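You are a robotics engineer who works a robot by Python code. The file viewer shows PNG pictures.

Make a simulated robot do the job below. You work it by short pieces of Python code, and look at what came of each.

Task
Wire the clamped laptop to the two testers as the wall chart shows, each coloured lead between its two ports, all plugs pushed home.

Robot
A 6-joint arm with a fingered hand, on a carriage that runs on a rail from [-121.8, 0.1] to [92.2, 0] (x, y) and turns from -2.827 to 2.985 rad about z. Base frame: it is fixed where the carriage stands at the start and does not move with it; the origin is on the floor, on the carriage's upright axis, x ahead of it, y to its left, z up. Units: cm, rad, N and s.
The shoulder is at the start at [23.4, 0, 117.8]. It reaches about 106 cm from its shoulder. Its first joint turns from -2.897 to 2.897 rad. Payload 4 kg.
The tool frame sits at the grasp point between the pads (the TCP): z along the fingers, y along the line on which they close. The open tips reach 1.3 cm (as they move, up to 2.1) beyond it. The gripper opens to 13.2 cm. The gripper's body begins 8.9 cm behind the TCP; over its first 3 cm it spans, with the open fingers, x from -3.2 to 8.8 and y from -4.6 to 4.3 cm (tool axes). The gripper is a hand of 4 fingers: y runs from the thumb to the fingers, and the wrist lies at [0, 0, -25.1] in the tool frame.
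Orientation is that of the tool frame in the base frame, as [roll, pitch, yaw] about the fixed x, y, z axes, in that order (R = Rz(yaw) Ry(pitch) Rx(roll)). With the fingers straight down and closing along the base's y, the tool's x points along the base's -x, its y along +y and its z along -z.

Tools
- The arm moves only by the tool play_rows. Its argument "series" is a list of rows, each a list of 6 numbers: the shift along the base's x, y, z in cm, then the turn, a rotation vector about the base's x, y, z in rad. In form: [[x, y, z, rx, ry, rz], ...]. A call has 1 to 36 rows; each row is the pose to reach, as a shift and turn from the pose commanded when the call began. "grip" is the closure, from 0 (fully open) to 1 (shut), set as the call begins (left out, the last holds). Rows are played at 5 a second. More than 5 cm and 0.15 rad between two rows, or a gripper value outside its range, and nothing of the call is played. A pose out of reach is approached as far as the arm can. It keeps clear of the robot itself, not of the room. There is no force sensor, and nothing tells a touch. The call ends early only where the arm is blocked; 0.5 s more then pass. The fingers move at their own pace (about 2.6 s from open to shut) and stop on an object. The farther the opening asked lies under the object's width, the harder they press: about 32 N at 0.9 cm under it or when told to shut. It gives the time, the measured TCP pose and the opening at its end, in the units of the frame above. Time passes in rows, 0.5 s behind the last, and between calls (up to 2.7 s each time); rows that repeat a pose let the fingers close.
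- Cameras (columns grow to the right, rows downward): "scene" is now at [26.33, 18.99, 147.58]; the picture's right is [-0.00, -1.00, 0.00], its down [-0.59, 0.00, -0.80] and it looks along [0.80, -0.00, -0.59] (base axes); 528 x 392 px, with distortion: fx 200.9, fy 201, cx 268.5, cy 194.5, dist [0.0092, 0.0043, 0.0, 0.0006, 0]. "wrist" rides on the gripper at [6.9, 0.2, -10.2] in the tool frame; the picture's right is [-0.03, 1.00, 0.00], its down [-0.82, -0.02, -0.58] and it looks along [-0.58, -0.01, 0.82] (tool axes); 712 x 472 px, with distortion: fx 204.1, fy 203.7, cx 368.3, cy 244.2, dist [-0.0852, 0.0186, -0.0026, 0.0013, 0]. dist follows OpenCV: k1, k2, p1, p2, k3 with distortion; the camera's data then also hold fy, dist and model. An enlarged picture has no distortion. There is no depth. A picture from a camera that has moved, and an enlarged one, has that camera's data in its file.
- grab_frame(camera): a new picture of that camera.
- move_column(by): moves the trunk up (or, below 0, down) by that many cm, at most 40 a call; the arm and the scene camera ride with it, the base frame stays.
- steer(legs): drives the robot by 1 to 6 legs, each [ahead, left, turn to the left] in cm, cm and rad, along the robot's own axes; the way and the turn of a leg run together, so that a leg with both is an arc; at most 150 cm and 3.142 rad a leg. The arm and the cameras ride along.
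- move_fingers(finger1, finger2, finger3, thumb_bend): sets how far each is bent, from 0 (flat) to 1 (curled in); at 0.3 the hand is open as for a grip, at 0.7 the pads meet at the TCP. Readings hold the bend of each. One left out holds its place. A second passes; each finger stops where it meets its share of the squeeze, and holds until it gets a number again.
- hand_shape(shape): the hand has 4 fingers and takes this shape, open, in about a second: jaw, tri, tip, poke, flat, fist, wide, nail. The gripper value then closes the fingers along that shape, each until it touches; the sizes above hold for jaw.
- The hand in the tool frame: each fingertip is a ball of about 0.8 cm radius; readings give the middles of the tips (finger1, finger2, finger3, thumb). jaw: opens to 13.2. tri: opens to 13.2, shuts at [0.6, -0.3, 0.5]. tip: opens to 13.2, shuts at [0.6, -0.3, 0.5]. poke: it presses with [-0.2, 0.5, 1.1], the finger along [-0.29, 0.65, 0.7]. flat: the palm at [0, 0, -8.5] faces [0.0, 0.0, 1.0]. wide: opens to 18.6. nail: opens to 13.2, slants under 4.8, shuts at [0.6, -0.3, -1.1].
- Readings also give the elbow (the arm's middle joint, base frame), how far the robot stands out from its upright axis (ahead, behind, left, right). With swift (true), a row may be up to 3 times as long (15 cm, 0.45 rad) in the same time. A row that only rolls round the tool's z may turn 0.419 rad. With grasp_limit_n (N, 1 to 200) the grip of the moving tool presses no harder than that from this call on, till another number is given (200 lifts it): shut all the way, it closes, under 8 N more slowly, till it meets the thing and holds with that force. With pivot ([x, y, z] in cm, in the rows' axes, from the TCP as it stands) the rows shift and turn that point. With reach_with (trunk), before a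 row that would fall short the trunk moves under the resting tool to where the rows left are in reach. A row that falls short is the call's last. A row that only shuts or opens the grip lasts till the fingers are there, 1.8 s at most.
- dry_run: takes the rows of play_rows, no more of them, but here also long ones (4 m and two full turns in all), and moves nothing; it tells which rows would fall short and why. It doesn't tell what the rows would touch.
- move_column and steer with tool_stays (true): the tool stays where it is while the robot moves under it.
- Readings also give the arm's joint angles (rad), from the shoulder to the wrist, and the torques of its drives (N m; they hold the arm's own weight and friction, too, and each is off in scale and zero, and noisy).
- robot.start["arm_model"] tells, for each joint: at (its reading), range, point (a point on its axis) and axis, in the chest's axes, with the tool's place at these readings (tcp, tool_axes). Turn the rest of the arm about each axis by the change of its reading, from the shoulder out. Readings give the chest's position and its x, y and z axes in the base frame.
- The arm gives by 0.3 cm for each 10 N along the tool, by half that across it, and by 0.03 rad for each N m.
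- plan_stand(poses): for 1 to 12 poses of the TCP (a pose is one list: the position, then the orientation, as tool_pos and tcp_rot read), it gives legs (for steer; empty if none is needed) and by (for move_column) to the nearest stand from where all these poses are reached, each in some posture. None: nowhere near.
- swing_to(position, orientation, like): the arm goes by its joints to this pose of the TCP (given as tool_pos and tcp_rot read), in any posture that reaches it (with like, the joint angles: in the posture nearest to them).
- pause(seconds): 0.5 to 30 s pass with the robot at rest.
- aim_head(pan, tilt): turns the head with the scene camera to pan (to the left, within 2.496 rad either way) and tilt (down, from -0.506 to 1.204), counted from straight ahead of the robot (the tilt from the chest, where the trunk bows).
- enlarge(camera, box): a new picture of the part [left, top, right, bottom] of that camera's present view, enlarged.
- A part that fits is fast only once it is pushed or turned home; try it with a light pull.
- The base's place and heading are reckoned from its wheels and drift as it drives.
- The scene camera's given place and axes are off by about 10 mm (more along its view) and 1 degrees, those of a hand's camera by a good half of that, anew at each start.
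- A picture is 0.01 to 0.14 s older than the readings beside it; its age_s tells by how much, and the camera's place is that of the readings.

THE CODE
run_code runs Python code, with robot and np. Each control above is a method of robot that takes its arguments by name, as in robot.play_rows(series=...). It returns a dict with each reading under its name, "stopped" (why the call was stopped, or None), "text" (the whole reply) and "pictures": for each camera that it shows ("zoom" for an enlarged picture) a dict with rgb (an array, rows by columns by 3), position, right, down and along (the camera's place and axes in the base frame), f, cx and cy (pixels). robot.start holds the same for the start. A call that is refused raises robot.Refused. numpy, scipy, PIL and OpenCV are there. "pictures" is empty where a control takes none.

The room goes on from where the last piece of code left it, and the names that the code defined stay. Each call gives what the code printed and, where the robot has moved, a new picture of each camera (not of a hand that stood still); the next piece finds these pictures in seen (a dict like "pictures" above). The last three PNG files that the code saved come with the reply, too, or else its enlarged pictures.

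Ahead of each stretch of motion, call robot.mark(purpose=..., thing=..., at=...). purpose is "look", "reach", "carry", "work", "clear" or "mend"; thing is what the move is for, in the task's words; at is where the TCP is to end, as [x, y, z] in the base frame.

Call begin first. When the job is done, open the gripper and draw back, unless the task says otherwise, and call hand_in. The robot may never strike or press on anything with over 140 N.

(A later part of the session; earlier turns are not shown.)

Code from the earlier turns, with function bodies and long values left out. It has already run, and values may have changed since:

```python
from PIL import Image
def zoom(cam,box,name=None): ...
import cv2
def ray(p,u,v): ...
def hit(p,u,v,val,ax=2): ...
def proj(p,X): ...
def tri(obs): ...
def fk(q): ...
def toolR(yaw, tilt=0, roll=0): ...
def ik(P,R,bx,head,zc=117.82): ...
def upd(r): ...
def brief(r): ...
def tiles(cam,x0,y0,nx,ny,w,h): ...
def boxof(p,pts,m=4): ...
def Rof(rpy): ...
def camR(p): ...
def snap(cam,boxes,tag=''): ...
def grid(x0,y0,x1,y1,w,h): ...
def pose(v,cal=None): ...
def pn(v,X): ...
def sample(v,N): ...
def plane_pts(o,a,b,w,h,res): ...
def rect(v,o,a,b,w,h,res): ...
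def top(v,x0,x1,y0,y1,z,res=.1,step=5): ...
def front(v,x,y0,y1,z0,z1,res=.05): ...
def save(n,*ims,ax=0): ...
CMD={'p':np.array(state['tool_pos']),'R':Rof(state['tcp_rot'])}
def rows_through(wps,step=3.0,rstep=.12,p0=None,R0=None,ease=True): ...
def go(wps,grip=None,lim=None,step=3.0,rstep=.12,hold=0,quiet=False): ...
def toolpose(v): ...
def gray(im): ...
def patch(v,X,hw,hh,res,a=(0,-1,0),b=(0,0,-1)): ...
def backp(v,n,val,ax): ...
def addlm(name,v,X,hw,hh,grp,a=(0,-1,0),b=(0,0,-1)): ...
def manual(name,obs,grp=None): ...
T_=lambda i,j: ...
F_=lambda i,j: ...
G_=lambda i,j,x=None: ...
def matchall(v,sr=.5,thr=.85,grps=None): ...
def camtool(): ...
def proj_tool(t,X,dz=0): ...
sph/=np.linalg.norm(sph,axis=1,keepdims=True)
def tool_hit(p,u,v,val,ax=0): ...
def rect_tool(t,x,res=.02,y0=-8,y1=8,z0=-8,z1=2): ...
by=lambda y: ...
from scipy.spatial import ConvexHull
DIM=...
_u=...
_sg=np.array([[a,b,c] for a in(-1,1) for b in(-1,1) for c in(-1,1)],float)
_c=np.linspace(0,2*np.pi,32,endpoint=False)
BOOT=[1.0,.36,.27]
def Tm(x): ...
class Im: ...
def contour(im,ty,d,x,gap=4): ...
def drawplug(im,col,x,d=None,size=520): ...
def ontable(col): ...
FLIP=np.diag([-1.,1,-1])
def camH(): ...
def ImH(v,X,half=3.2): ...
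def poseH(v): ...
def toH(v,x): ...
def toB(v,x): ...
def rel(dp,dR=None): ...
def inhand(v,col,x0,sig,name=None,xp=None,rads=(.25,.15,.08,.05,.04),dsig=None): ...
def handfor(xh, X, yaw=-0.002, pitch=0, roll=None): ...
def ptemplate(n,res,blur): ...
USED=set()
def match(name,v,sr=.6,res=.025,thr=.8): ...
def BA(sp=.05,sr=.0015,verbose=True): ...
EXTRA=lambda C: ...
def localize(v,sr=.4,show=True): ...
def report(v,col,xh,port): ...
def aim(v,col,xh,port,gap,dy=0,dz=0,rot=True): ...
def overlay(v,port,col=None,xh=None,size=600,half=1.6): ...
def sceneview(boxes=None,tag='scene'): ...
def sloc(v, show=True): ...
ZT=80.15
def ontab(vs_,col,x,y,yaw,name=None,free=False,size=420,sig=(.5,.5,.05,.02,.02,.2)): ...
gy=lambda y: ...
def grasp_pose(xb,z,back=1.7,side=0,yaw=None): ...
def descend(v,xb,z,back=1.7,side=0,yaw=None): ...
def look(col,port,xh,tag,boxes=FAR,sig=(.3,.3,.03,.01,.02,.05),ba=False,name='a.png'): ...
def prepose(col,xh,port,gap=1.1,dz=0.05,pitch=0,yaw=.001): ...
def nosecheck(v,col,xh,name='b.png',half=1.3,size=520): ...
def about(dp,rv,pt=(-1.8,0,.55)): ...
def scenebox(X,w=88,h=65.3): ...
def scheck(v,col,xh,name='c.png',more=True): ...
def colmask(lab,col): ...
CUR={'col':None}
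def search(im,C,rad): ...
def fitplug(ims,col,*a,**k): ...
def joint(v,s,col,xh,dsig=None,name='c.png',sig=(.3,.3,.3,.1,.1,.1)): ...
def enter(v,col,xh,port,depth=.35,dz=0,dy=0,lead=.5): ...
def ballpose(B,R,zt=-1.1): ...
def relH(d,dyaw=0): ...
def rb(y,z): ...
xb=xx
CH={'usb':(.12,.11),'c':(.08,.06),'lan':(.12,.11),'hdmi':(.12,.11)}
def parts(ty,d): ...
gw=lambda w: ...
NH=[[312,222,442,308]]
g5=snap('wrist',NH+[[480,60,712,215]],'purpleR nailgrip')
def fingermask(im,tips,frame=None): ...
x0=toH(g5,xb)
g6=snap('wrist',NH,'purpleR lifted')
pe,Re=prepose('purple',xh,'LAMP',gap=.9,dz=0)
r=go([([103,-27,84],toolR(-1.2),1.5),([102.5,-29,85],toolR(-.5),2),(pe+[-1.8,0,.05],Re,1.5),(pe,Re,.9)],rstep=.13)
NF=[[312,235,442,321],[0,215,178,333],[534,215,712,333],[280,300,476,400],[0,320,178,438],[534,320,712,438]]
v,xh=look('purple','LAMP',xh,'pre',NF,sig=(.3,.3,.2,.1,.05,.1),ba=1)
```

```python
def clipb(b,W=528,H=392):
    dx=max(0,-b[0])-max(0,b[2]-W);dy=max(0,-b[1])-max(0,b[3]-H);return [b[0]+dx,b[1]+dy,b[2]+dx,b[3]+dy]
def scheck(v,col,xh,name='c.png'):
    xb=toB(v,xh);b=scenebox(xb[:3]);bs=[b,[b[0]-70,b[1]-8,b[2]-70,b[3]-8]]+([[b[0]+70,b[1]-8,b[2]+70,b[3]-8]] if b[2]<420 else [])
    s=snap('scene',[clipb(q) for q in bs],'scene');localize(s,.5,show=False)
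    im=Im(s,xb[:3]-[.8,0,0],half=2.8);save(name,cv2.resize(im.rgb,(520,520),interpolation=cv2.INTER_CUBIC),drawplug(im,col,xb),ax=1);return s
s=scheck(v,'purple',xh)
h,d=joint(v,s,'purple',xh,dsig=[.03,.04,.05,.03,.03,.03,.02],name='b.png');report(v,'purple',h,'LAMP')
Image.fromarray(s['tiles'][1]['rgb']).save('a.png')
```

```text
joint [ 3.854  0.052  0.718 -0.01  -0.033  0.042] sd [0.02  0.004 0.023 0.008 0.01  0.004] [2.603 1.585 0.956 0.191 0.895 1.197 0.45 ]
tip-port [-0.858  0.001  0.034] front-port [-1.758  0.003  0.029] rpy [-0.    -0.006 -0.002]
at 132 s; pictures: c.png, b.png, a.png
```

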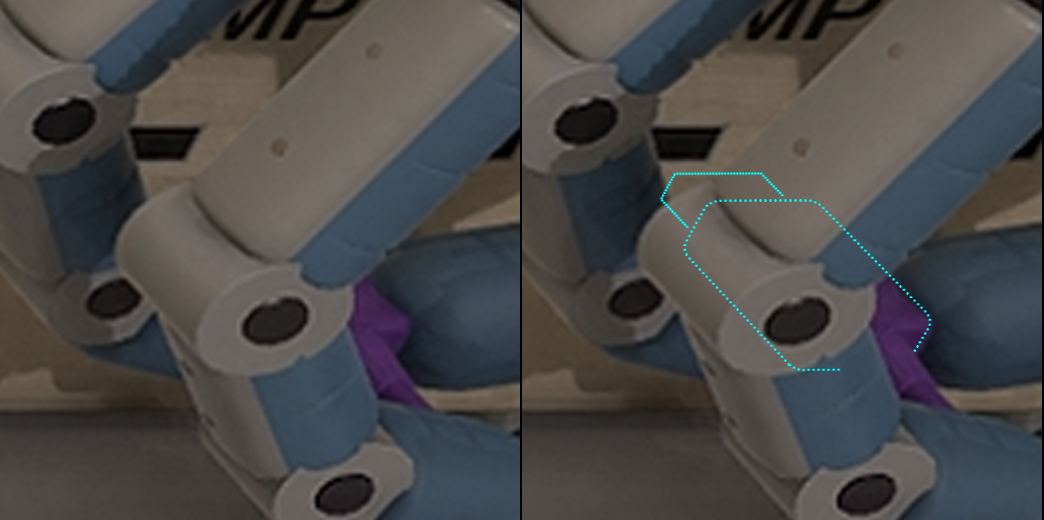

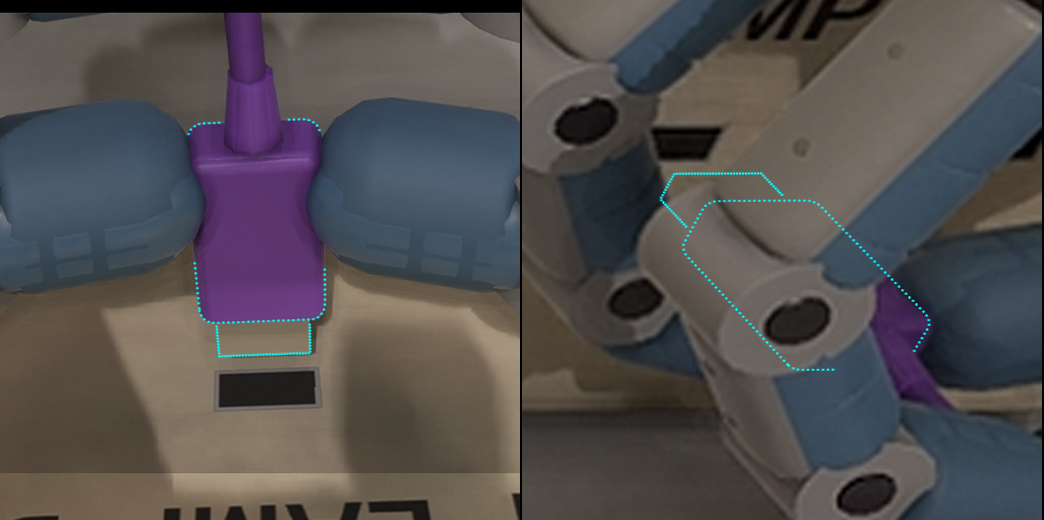

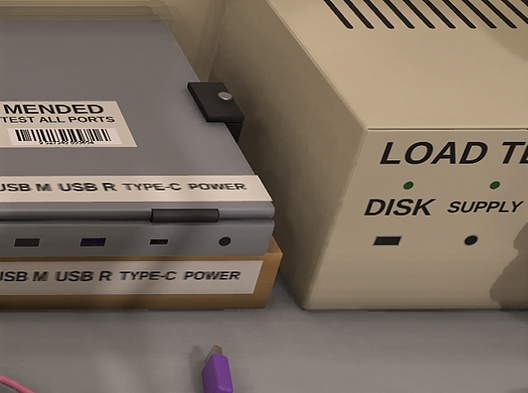

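```python
robot.mark(purpose='work',thing='purple lead, plug into LAMP',at=[107.4,-29,84.55])
r=go([rel([.74,0,-.035])],step=.4)
NM=[[312,235,442,321],[0,215,178,333],[534,215,712,333],[280,300,476,400]]
v,xh=look('purple','LAMP',xh,'near',NM,sig=(.3,.3,.02,.03,.01,.05),name='b.png')
e=report(v,'purple',xh,'LAMP')
if abs(e[1])<.07 and abs(e[2])<.07:
    r=go([rel([.2,-e[1]*.7,-e[2]*.7]),rel([-e[0]+.5,-e[1]*.7,-e[2]*.7])],step=.25);print(r['joint torques'],r['fingertips'])
    CUR['nonose']=True
    v,xh=look('purple','LAMP',xh,'enter',NM,sig=(.3,.3,.02,.03,.02,.05));CUR['nonose']=False
```

```text
t 133.2 n 2 stop None pos [106.37, -29.06, 84.61] err [-0.07 -0.04  0.07] [-0.0002  0.0033 -0.0011] w 0.42 bend [0.76, 0.72, 0.72, 0.6] chest [56.78, 0.13, 95.92]
loc 13 d [-0.096 -0.01   0.026 -0.001 -0.002 -0.002] res [0.3 0.6] ['POWER', 'DISK']
purple in hand [ 3.836  0.053  0.73  -0.009 -0.028  0.042] sd [0.016 0.003 0.014 0.007 0.004 0.003] tip [4.735 0.09  0.756] 
tip-port [-0.133 -0.002  0.039] front-port [-1.033 -0.     0.037] rpy [ 0.001 -0.002 -0.003]
hand-cmd [-0.02 -0.01  0.09]
tip-port [-0.133 -0.002  0.039] front-port [-1.033 -0.     0.037] rpy [ 0.001 -0.002 -0.003]
t 134.0 n 3 stop None pos [106.7, -29.01, 84.5] err [-0.38  0.01 -0.01] [-0.0031  0.0045 -0.002 ] w 0.42 bend [0.76, 0.72, 0.72, 0.6] chest [56.77, 0.13, 95.92]
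[-2.33, -22.91, 0.03, -8.64, 0.29, -0.84, -0.05] [[1.74, 0.48, -1.05], [-1.75, 1.3, -1.06], [-1.79, -1.38, -1.13], [1.8, -0.94, -1.13]]
loc 12 d [ 0.007  0.024 -0.033 -0.001 -0.002  0.   ] res [0.2 0.3] ['POWER', 'DISK']
purple in hand [ 3.771  0.044  0.73  -0.012 -0.016  0.044] sd [0.022 0.006 0.016 0.01  0.008 0.006] tip [4.67  0.084 0.745] 
tip-port [0.2   0.012 0.014] front-port [-0.7    0.012  0.023] rpy [-0.001  0.01  -0.   ]
hand-cmd [-0.25  0.    0.1 ]
at 134 s; pictures: scene, wrist, b.png, a.png
```

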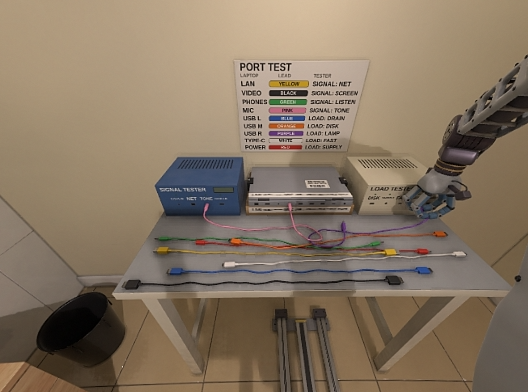

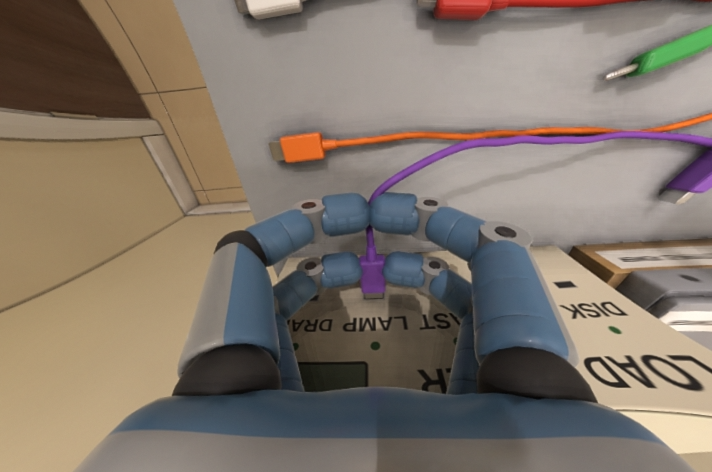

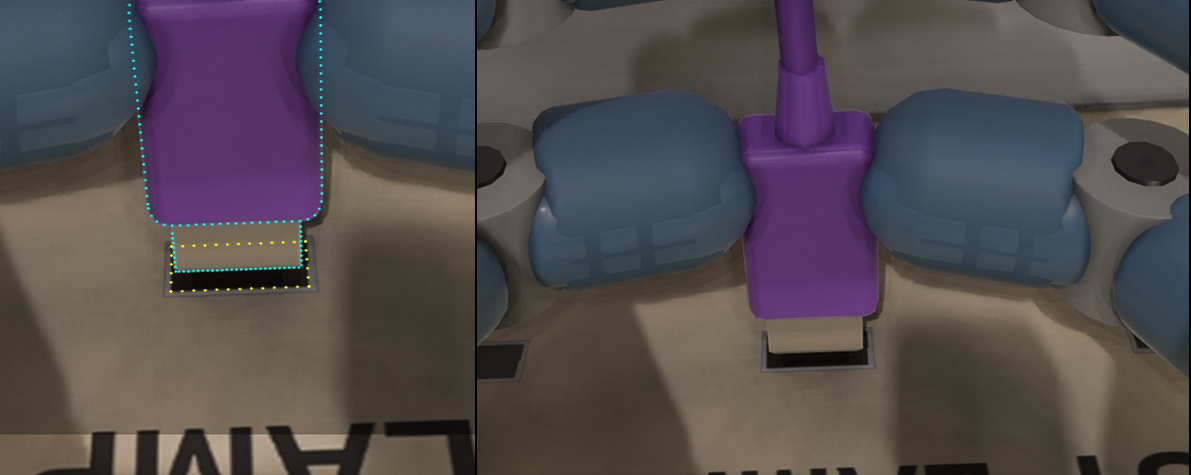

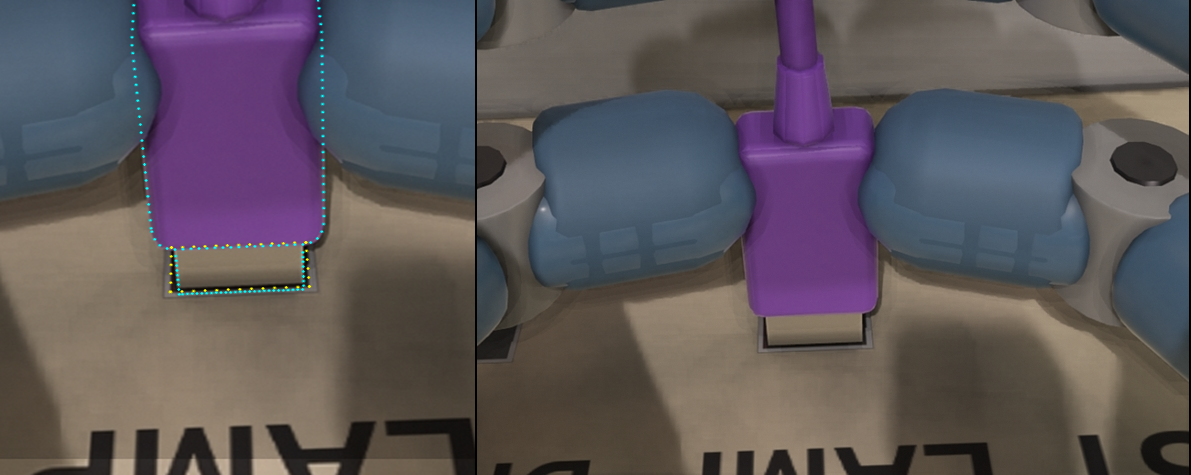

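```python
r=go([rel([0,0,0]),rel([0,0,0]),rel([0,0,0]),rel([.45,0,0])],grip=1.0,lim=32,step=.15);print(r['joint torques'],r['fingertips'])
CUR['nonose']=True
v,xh=look('purple','LAMP',xh,'push',NM,sig=(.3,.3,.05,.05,.05,.05))
```

```text
t 135.5 n 6 stop None pos [106.91, -28.94, 84.44] err [-0.62  0.08 -0.07] [-0.0031  0.0045 -0.002 ] w 0.29 bend [0.76, 0.73, 0.72, 0.86] chest [56.75, 0.12, 95.93]
[-4.35, -23.54, 0.16, -11.33, 0.97, -2.48, -0.08] [[1.8, 0.38, -1.12], [-1.8, 1.31, -1.17], [-1.78, -1.34, -1.2], [1.76, -0.74, -1.08]]
loc 11 d [-0.038  0.104 -0.005 -0.002 -0.     0.001] res [0.2 0.4] ['DISK']
purple in hand [ 3.755  0.024  0.78  -0.011 -0.017  0.02 ] sd [0.033 0.006 0.024 0.011 0.011 0.006] tip [4.655 0.042 0.796] 
tip-port [ 0.432 -0.012  0.012] front-port [-0.468  0.009  0.022] rpy [-0.     0.01  -0.024]
hand-cmd [-0.45  0.02  0.06]
at 136 s; pictures: scene, wrist, a.png
```

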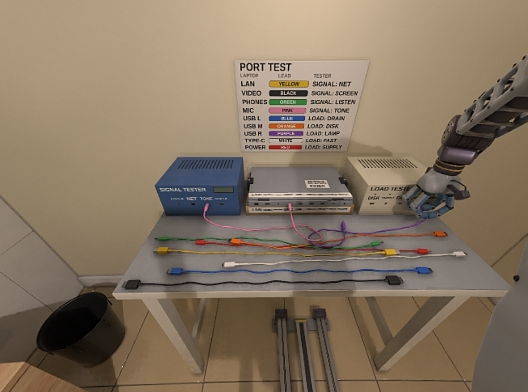

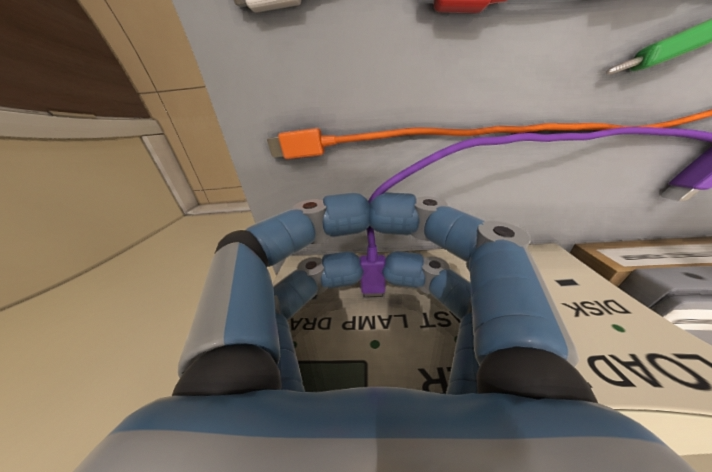

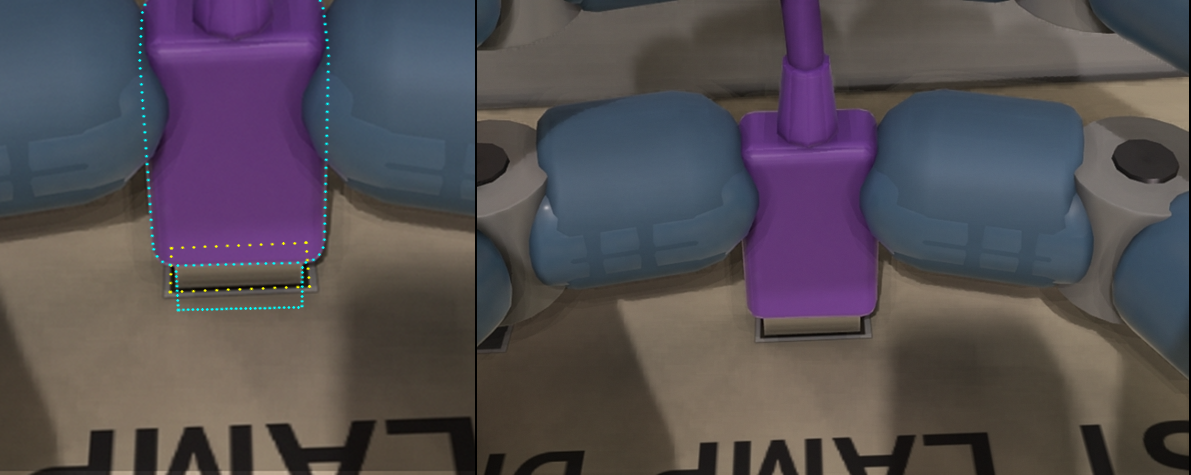

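```python
r=go([rel([.85,0,0])],step=.22,hold=1);print(r['joint torques'],r['fingertips'])
USED.add('LAMP')
v,xh=look('purple','LAMP',xh,'home',NM,sig=(.3,.3,.05,.05,.05,.05))
```

```text
t 136.6 n 5 stop None pos [107.56, -29.02, 84.5] err [-0.82 -0.   -0.01] [0.004  0.0072 0.0018] w 0.29 bend [0.76, 0.73, 0.72, 0.86] chest [56.69, 0.02, 96.01]
[-6.55, -25.73, 0.19, -14.75, 2.08, -5.04, -0.02] [[1.8, 0.38, -1.12], [-1.8, 1.31, -1.17], [-1.78, -1.34, -1.2], [1.76, -0.74, -1.08]]
loc 12 d [-0.014 -0.029  0.067 -0.001 -0.001  0.   ] res [0.3 0.8] ['DISK']
purple in hand [ 3.65   0.037  0.823 -0.012 -0.04   0.027] sd [0.033 0.006 0.024 0.01  0.012 0.005] tip [4.549 0.061 0.859] 
tip-port [ 0.881 -0.014  0.03 ] front-port [-0.019  0.     0.022] rpy [ 0.    -0.009 -0.017]
hand-cmd [-0.75 -0.01  0.03]
at 137 s; pictures: scene, wrist, a.png
```

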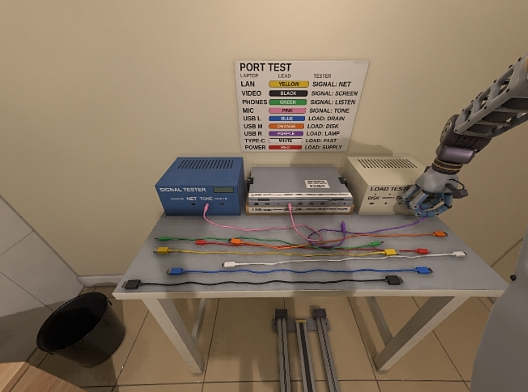

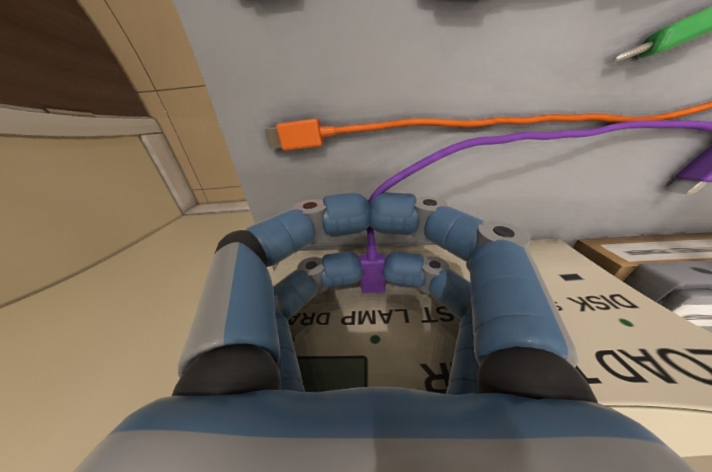

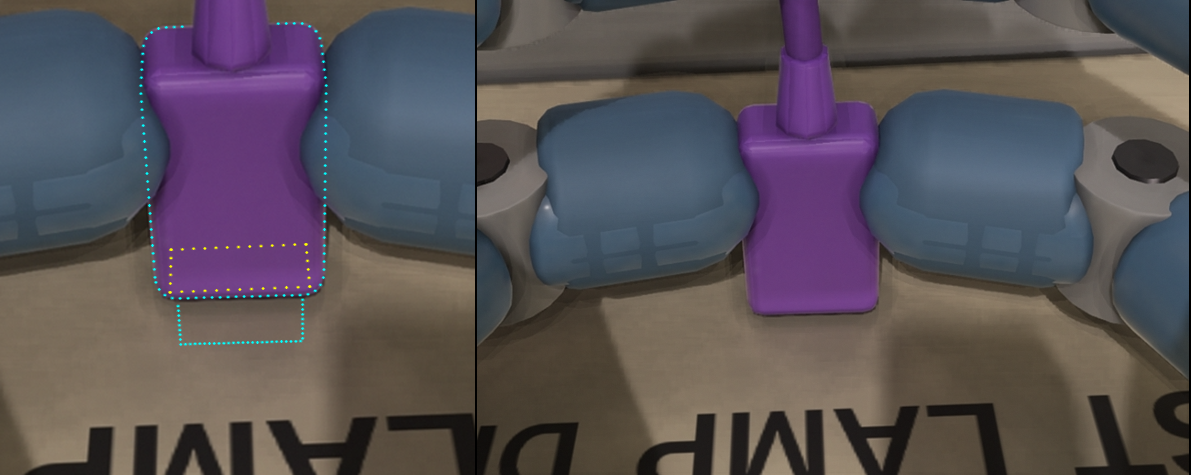

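```python
r=go([rel([-1.02,0,0])],step=.4);print(r['joint torques'])
v,xh=look('purple','LAMP',xh,'pull',NM,sig=(.3,.3,.05,.05,.05,.05));CUR['nonose']=False
s10=sceneview(grid(215,185,400,265,88,65.3));sloc(s10)
save('b.png',top(s10,92,113,-25,32,80.6,.045,2))
v['tiles'].append(zoom('wrist',[594,120,712,230]));Image.fromarray(v['tiles'][-1]['rgb']).save('c.png')
```

```text
t 137.7 n 3 stop None pos [107.4, -29.07, 84.67] err [ 0.04 -0.05  0.16] [-0.0024 -0.0016 -0.001 ] w 0.31 bend [0.76, 0.73, 0.72, 0.86] chest [56.8, 0.21, 95.84]
[0.92, -24.06, 0.11, -5.08, -0.63, 1.33, -0.11]
loc 12 d [-0.075  0.014 -0.011 -0.001 -0.    -0.001] res [0.2 0.6] ['DISK']
purple in hand [ 3.642  0.031  0.734 -0.015  0.06   0.019] sd [0.037 0.007 0.029 0.009 0.01  0.005] tip [4.54  0.048 0.68 ] 
tip-port [ 0.747 -0.014  0.043] front-port [-0.15   0.006  0.119] rpy [-0.006  0.084 -0.022]
hand-cmd [ 0.15 -0.    0.18]
loc 60 d [-0.041  0.009  0.018  0.     0.001  0.   ] res [0.3 1. ] ['SCREEN', 'LAN', 'VIDEO', 'PHONES', 'USBL', 'USBM', 'USBR', 'TYPEC', 'POWER', 'DISK', 'SUPPLY']
at 138 s; pictures: scene, wrist, a.png, b.png, c.png
```

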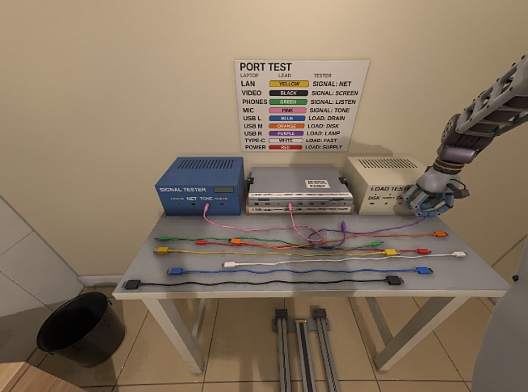

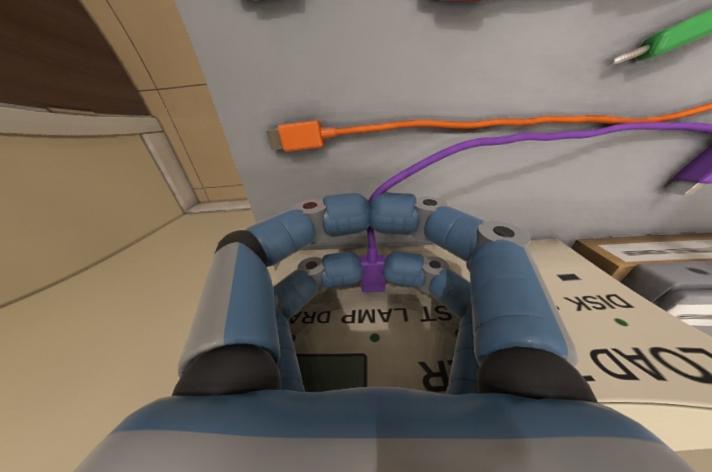

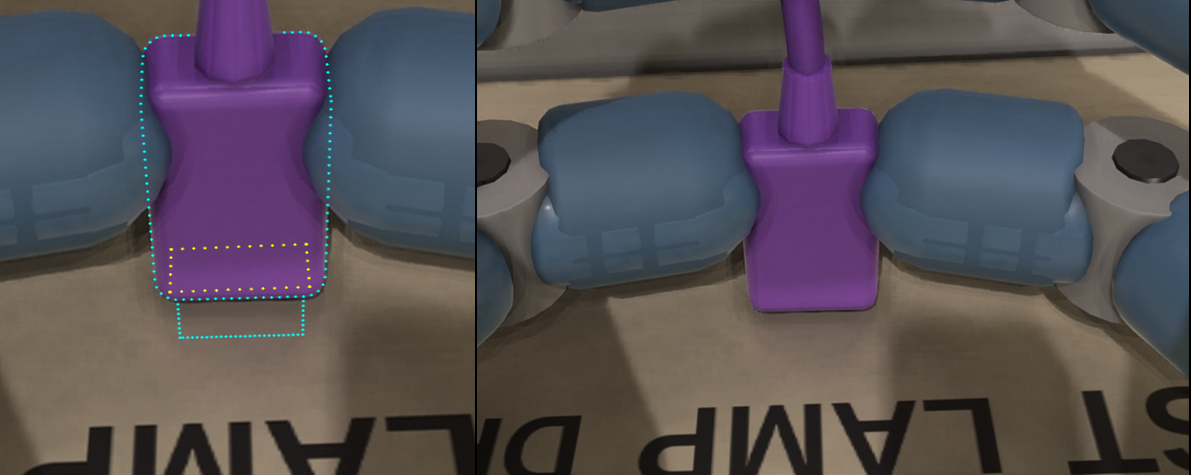

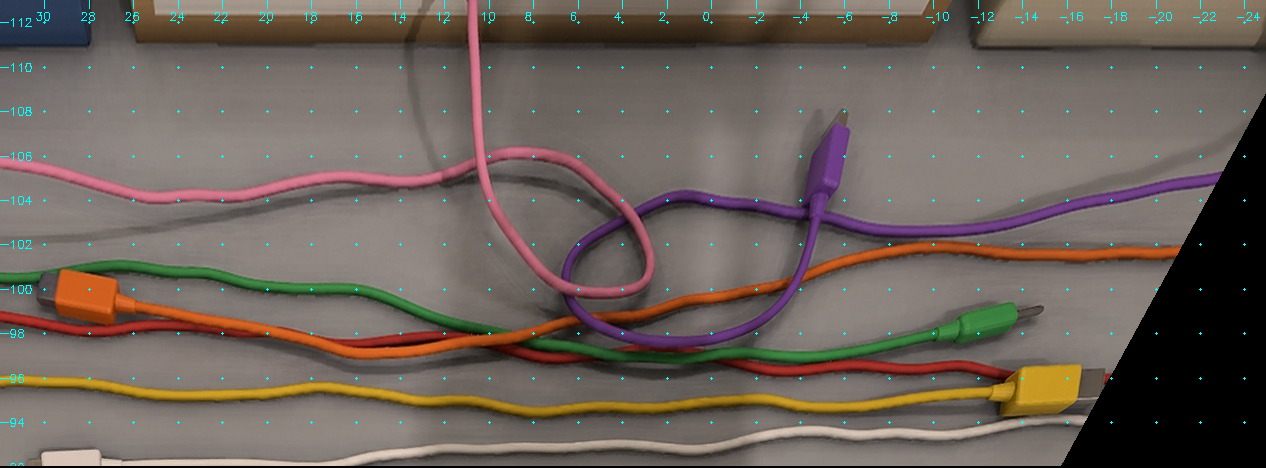

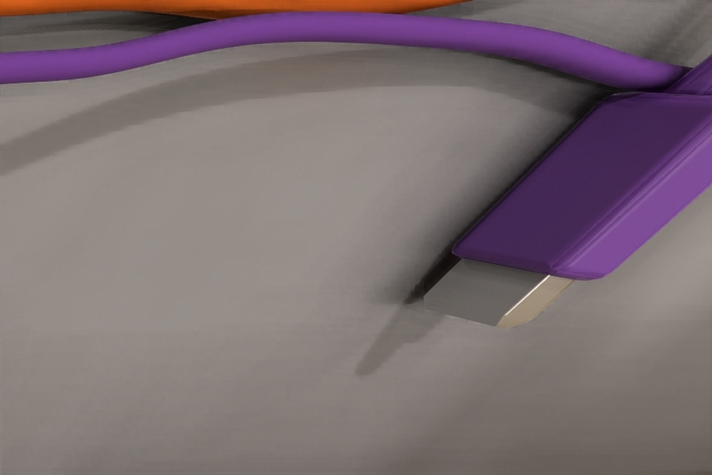

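```python
robot.mark(purpose='clear',thing='purple lead, plug in LAMP',at=[106,-29,88])
r=go([rel([.15,0,-.1]),rel([.15,0,-.1]),rel([.15,0,-.1])],grip=gw(2.3),quiet=True);print(r['fingertips'])
im=Im(s10,[105.4,-5.2,80.9],half=3);xs,d,sd=fitplug([im],'purple',[106.6,-5.6,80.9,1.571,0,-.3],[.7,.7,.05,.2,.03,.2],rads=(.6,.4,.25,.15,.08));print(xs.round(2));save('b.png',drawplug(im,'purple',xs))
t_,Q_=Tm(xs);c=t_-Q_[:,0]*1.7;Rg=toolR(xs[5],-.08);hov=ballpose([c[0],c[1],84.4],Rg)
robot.mark(purpose='reach',thing='purple lead, left plug',at=hov[0].round(1).tolist())
r=go([(CMD['p']+[-1.2,0,2.6],CMD['R'],1.5),([104.2,-22,88],toolR(-.1)),(hov[0]+[0,-3,3],Rg),hov+(1.6,)])
n1=snap('wrist',[[300,195,450,295]]+NM[1:],'purpleL again');localize(n1)
im=Im(n1,c,half=3);xs,d,sd=fitplug([im,Im(s10,c,half=3)],'purple',xs,[.5,.5,.2,.2,.1,.2],rads=(.4,.25,.15,.08,.05));print(xs.round(3),toH(n1,xs).round(2),poseH(n1)[0]-CMD['p'])
save('a.png',drawplug(im,'purple',xs,size=475),n1['tiles'][0]['rgb'],ax=1)
```

```text
[[1.8, 1.95, -1.12], [-1.76, 2.01, -1.08], [-1.81, -2.02, -1.03], [1.79, -1.99, -1.05]]
[106.37  -5.25  80.9    1.67  -0.01  -0.21]
t 142.0 n 13 stop None pos [102.74, -4.34, 83.47] err [-0.12  0.17  0.02] [0.0005 0.005  0.001 ] w 2.37 bend [0.68, 0.68, 0.69, 0.53] chest [56.77, 0.2, 95.85]
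loc 11 d [-0.03  -0.006  0.01  -0.     0.    -0.001] res [0.2 0.7] ['PHONES', 'TYPEC', 'POWER']
[106.427  -5.262  80.899   1.672  -0.007  -0.214] [ 3.97  0.03 -2.29  1.67 -0.09 -0.  ] [-0.12700435 -0.00330945  0.06587564]
at 142 s; pictures: scene, wrist, b.png, a.png
```

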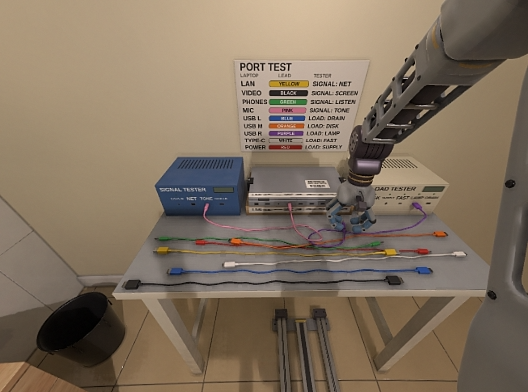

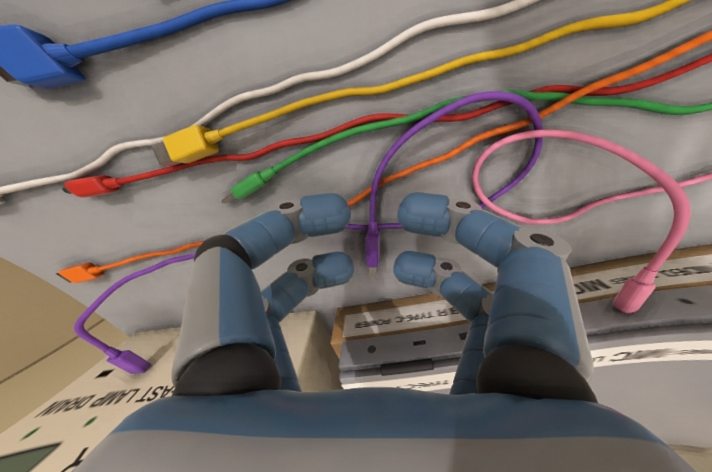

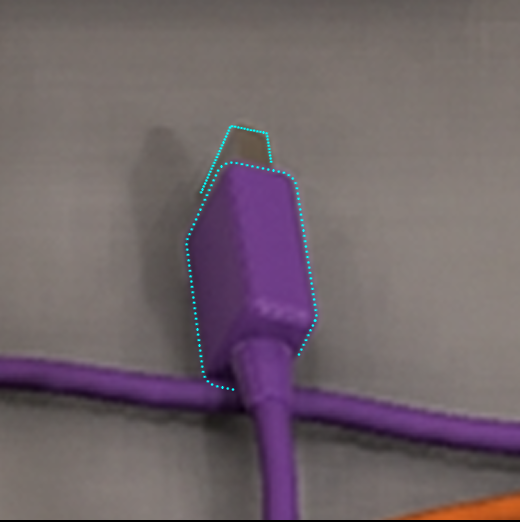

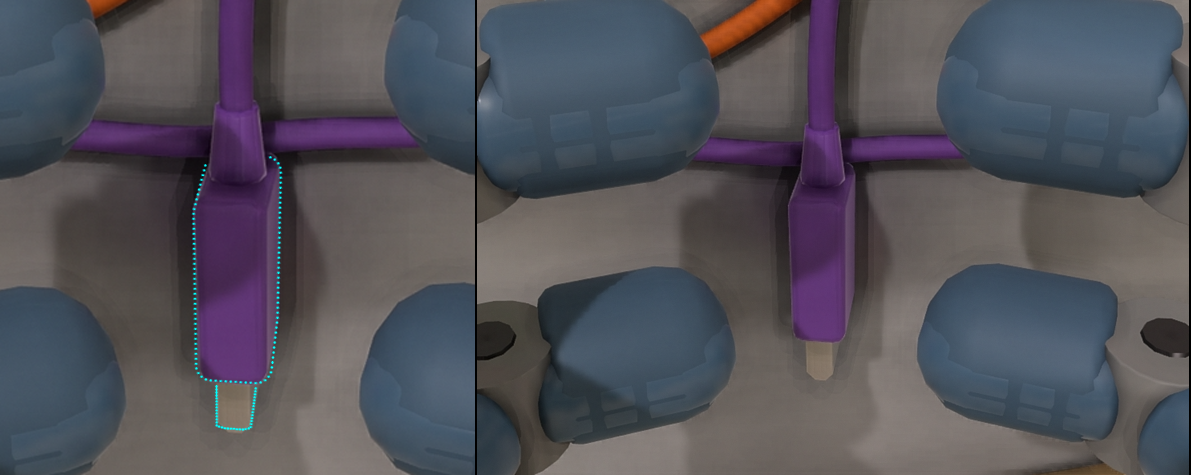

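```python
import inspect
w=robot.grab_frame(camera='wrist');s=robot.grab_frame(camera='scene')
print(w['text'])
Image.fromarray(w['pictures']['wrist']['rgb']).save('a.png')
sv=sceneview([[130,150,260,247],[250,150,380,247],[330,190,460,287],[210,200,340,297],[100,200,230,297]]) if False else None
Image.fromarray(cv2.resize(s['pictures']['scene']['rgb'],None,fx=2,fy=2,interpolation=cv2.INTER_CUBIC)).save('b.png')
```

```text
taken
at 142 s; pictures: a.png, b.png
```

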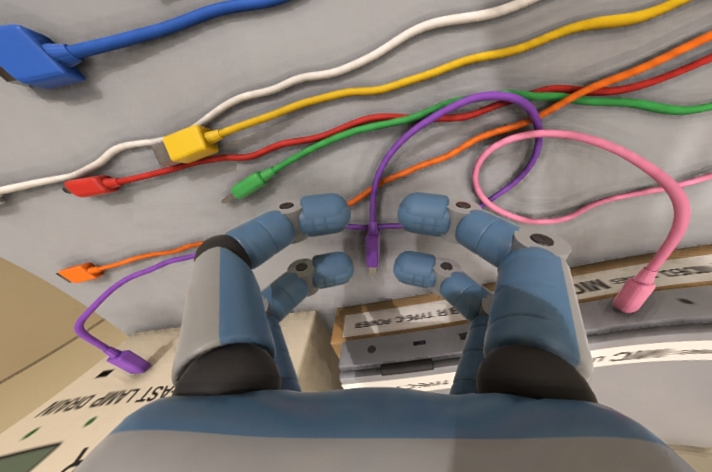

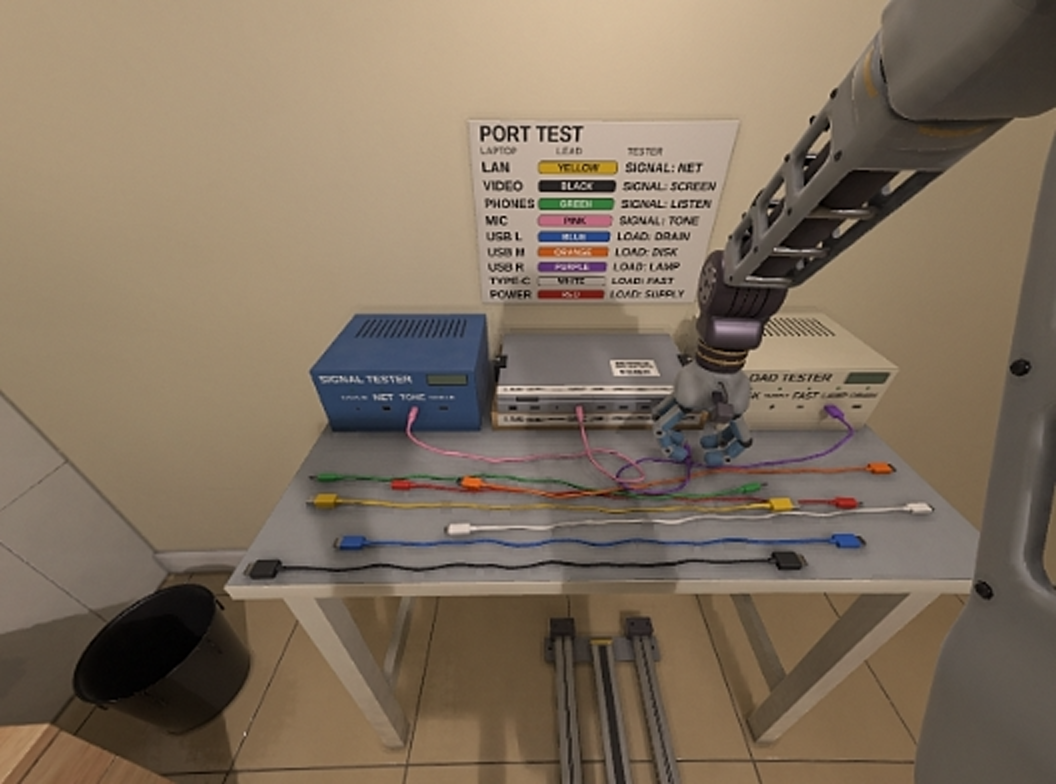

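```python
yawp=xs[5];u_=np.array([np.cos(yawp),np.sin(yawp),0]);l_=np.array([-u_[1],u_[0],0])
c_=xs[:3]-1.6*u_;c_[2]=ZT
off=np.array([.13,0,0])
Rt=toolR(yawp,-.08)
def TP(s,h,back=0): # s: lateral of the middle between the front tips; h: ball-centre height over table
    return ballpose(c_+l_*s-u_*back+[0,0,h]+off,Rt)
print(TP(-.57-.87,2.1),CMD['p'])
robot.mark(purpose='mend',thing='purple lead, laptop plug',at=TP(.7,1.6)[0].tolist())
r=go([TP(-1.5,3.3)+(1.0,),TP(-1.47,2.6)+(.5,),TP(-1.44,2.0)+(.4,)],grip=gw(.15),lim=9)
print(r['fingertips'],r['joint torques'])
v=snap('wrist',[[305,205,455,305]]+NM[1:],'top1');localize(v)
p,R=poseH(v);print('hand-cmd',(p-CMD['p']).round(2))
for t in v['tips']:
    b=p+R@(FLIP@np.array(t));print(((b-c_)@u_).round(2),((b-c_)@l_).round(2),(b[2]-ZT).round(2))
save('a.png',v['tiles'][0]['rgb'])
```

```text
(array([102.84849448,  -5.93059309,  81.29736457]), array([[-0.97412258,  0.21209937, -0.07809648],
       [ 0.21142102,  0.9772481 ,  0.01694986],
       [ 0.07991469,  0.        , -0.99680171]])) [102.86461743  -4.50574575  83.44736457]
t 143.6 n 6 stop None pos [102.72, -5.86, 81.41] err [-0.13  0.07  0.21] [0.0049 0.001  0.0018] w 0.01 bend [0.76, 0.76, 0.75, 0.85] chest [56.76, 0.2, 95.85]
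[[1.74, 0.5, -1.07], [-1.85, 0.52, -1.26], [-1.83, -0.69, -0.97], [1.8, -0.69, -1.07]] [-0.44, -16.2, 0.14, -4.19, -0.08, 0.05, -0.16]
loc 8 d [-0.013 -0.013  0.036  0.001 -0.     0.001] res [0.4 0.7] ['POWER']
hand-cmd [-0.08  0.13  0.24]
-3.51 -0.8 2.49
0.08 -0.78 2.4
0.04 -1.99 2.11
-3.57 -1.99 2.49
at 144 s; pictures: scene, wrist, a.png
```

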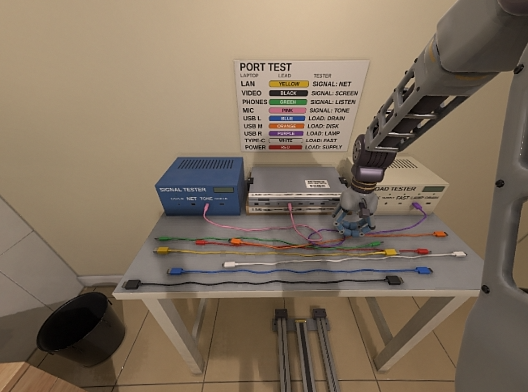

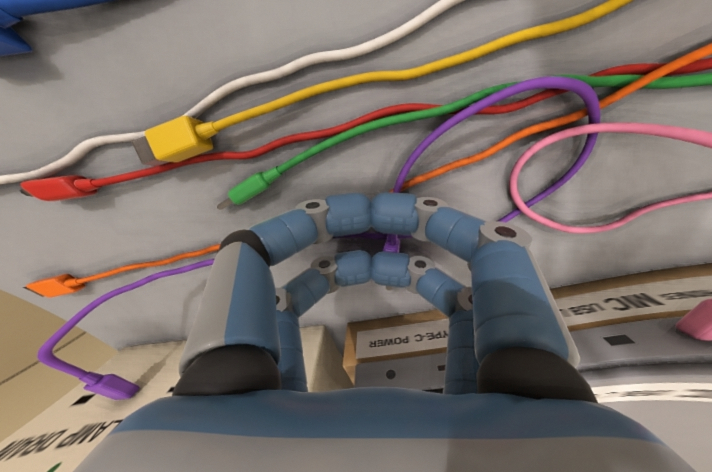

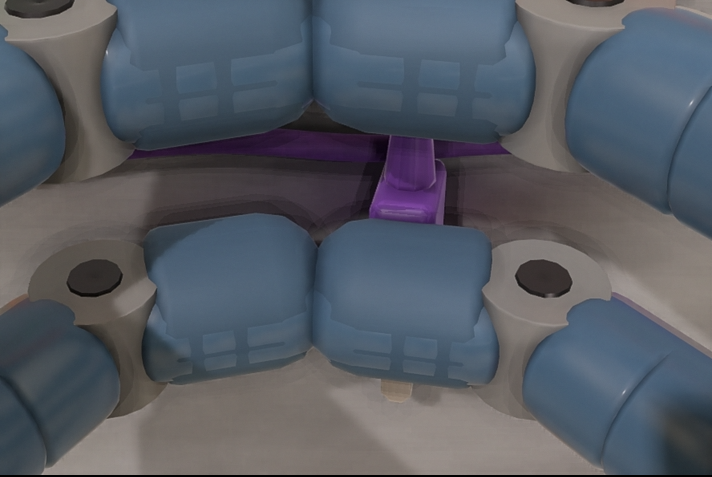

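```python
r=go([TP(-.5,2.05)+(.35,),TP(.4,1.85)+(.35,),TP(.9,1.4)+(.3,)])
print(r['fingertips'],r['joint torques'])
def tipsrel(v):
    p,R=poseH(v);print('hand-cmd',(p-CMD['p']).round(2))
    for t in v['tips']:
        b=p+R@(FLIP@np.array(t));print(((b-c_)@u_).round(2),((b-c_)@l_).round(2),(b[2]-ZT).round(2))
v=snap('wrist',[[305,205,455,305]]+NM[1:],'top2');localize(v);tipsrel(v)
s=zoom('scene',scenebox(c_,60,44.5))
save('a.png',v['tiles'][0]['rgb'],s['rgb'],ax=1)
```

```text
t 146.0 n 9 stop None pos [103.28, -3.56, 80.89] err [-0.06  0.08  0.29] [-0.0025 -0.0087  0.0052] w 0.01 bend [0.76, 0.76, 0.75, 0.85] chest [56.77, 0.21, 95.84]
[[1.84, 0.45, -1.09], [-1.83, 0.58, -1.22], [-1.8, -0.58, -1.13], [1.8, -0.69, -1.07]] [-0.2, -19.4, -0.05, -5.81, 0.02, 0.05, -0.14]
loc 9 d [-0.002  0.004 -0.019 -0.    -0.002  0.   ] res [0.3 0.7] ['TYPEC', 'POWER']
hand-cmd [ 0.04 -0.06  0.19]
-3.46 1.32 1.86
0.21 1.46 1.72
0.18 0.3 1.64
-3.42 0.18 1.84
at 146 s; pictures: scene, wrist, a.png
```

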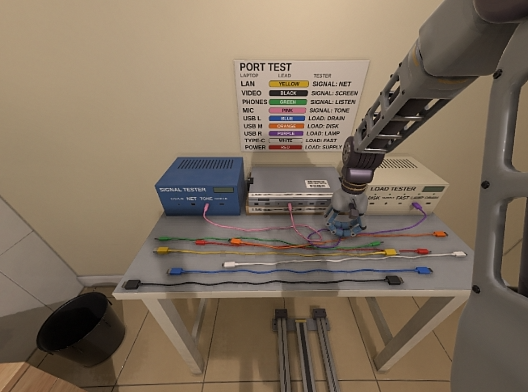

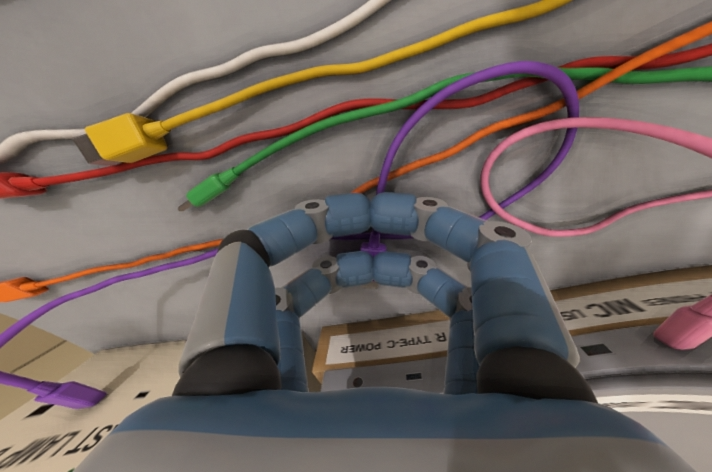

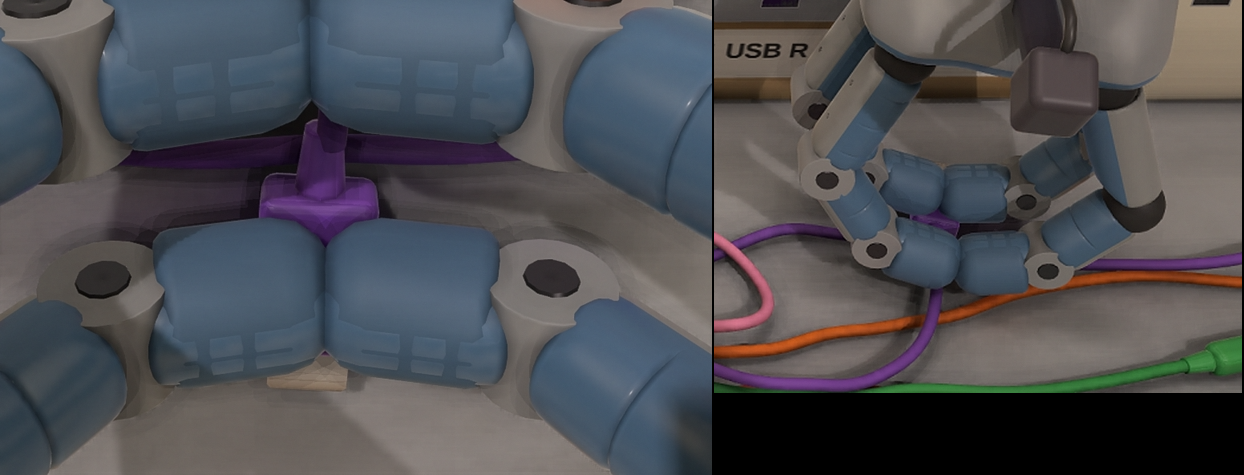

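```python
r=go([TP(.9,1.2)+(.3,)],grip=gw(1.0),hold=1)
print(r['fingertips'],r['joint torques'])
v=snap('wrist',[[305,205,455,305]]+NM[1:],'top3');localize(v);tipsrel(v)
save('a.png',v['tiles'][0]['rgb'])
```

```text
t 147.3 n 2 stop None pos [103.31, -3.51, 80.52] err [-0.03  0.13  0.12] [-0.0014 -0.0038  0.0002] w 0.96 bend [0.72, 0.73, 0.73, 0.57] chest [56.76, 0.2, 95.85]
[[1.78, 1.28, -1.11], [-1.75, 1.16, -1.24], [-1.85, -1.23, -1.3], [1.78, -1.28, -1.16]] [-0.59, -16.17, 0.1, -3.41, -0.03, 0.2, -0.14]
loc 8 d [-0.021  0.043 -0.16  -0.002 -0.     0.001] res [0.3 1. ] ['TYPEC']
hand-cmd [0.06 0.02 0.23]
-3.4 2.24 1.72
0.13 2.12 1.59
0.24 -0.27 1.64
-3.39 -0.32 1.77
at 148 s; pictures: scene, wrist, a.png
```

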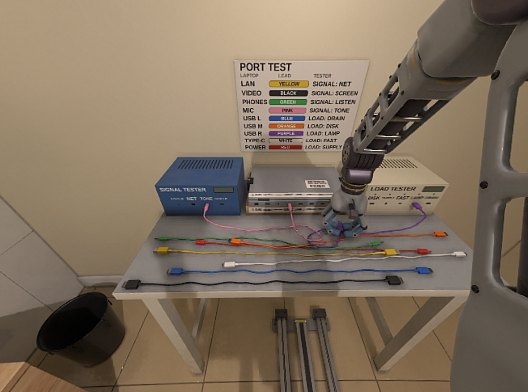

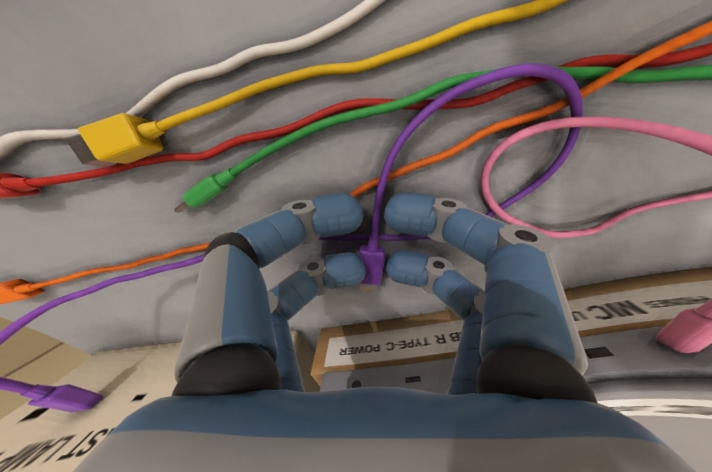

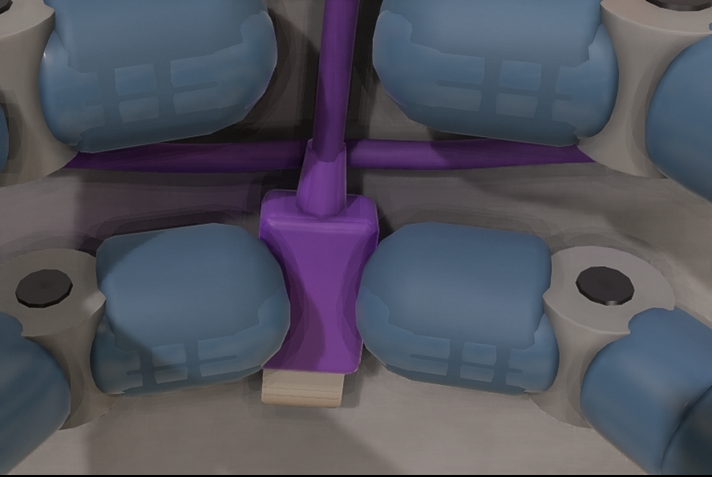

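```python
r=go([TP(.86,.9)+(.35,),TP(.86,.7)+(.3,)],grip=gw(1.66),hold=1)
print(r['fingertips'],r['joint torques'])
v=snap('wrist',[[305,205,455,305]]+NM[1:],'top4');localize(v);tipsrel(v)
save('a.png',v['tiles'][0]['rgb'])
```

```text
t 149.2 n 3 stop None pos [103.14, -3.68, 79.96] err [-0.2   0.    0.06] [-0.0016  0.0003  0.0003] w 1.74 bend [0.71, 0.71, 0.68, 0.55] chest [56.76, 0.19, 95.85]
[[1.7, 1.58, -1.08], [-1.86, 1.6, -1.15], [-1.84, -1.93, -1.03], [1.83, -1.68, -1.09]] [-1.29, -17.06, 0.09, -4.77, 0.31, 0.05, -0.21]
loc 7 d [ 0.043 -0.006 -0.03  -0.    -0.    -0.   ] res [0.2 1. ] []
hand-cmd [-0.07 -0.09  0.13]
-3.41 2.37 1.08
0.14 2.38 0.88
0.11 -1.15 0.77
-3.55 -0.89 1.11
at 149 s; pictures: scene, wrist, a.png
```

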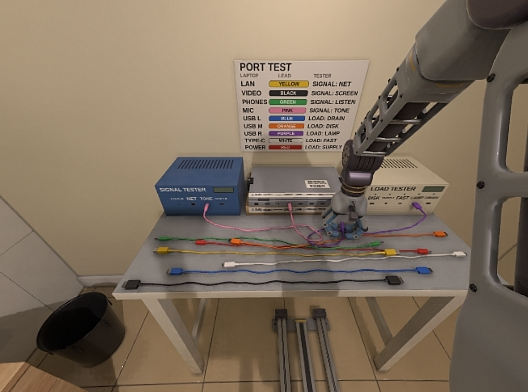

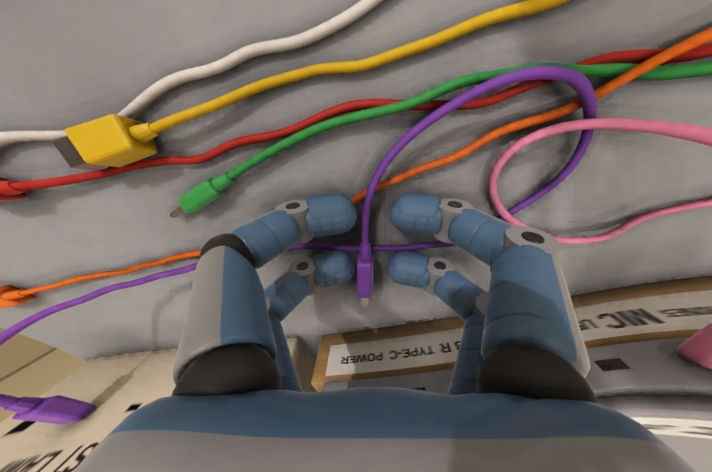

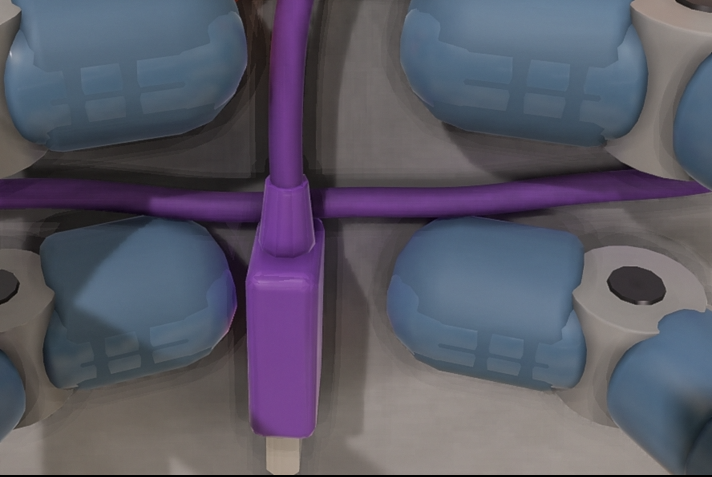

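```python
v=snap('wrist',[[305,225,455,325]]+NM[1:],'top5');localize(v)
x0=xs.copy();x0[:3]+=u_*.5+l_*.2
im=Im(v,x0[:3]-u_*.9,half=2.8);fingermask(im,v['tips'],poseH(v))
x0[2]=80.9
xs2,_,sd=fitplug([im],'purple',x0,(.5,.5,.03,.1,.03,.1),rads=(.5,.3,.15,.08,.06))
print(xs2.round(3),sd[:6].round(3),(xs2[:3]-xs[:3])@u_,(xs2[:3]-xs[:3])@l_)
save('a.png',drawplug(im,'purple',xs2),top(v,98,110,-12,2,80.4,res=.025,step=2),ax=1)
```

```text
loc 7 d [ 0.043 -0.006 -0.03  -0.    -0.    -0.   ] res [0.2 0.9] []
[106.68   -5.035  80.889   1.59   -0.049  -0.245] [0.029 0.008 0.027 0.005 0.011 0.002] 0.1993286740550666 0.275313022012926
at 149 s; pictures: a.png
```

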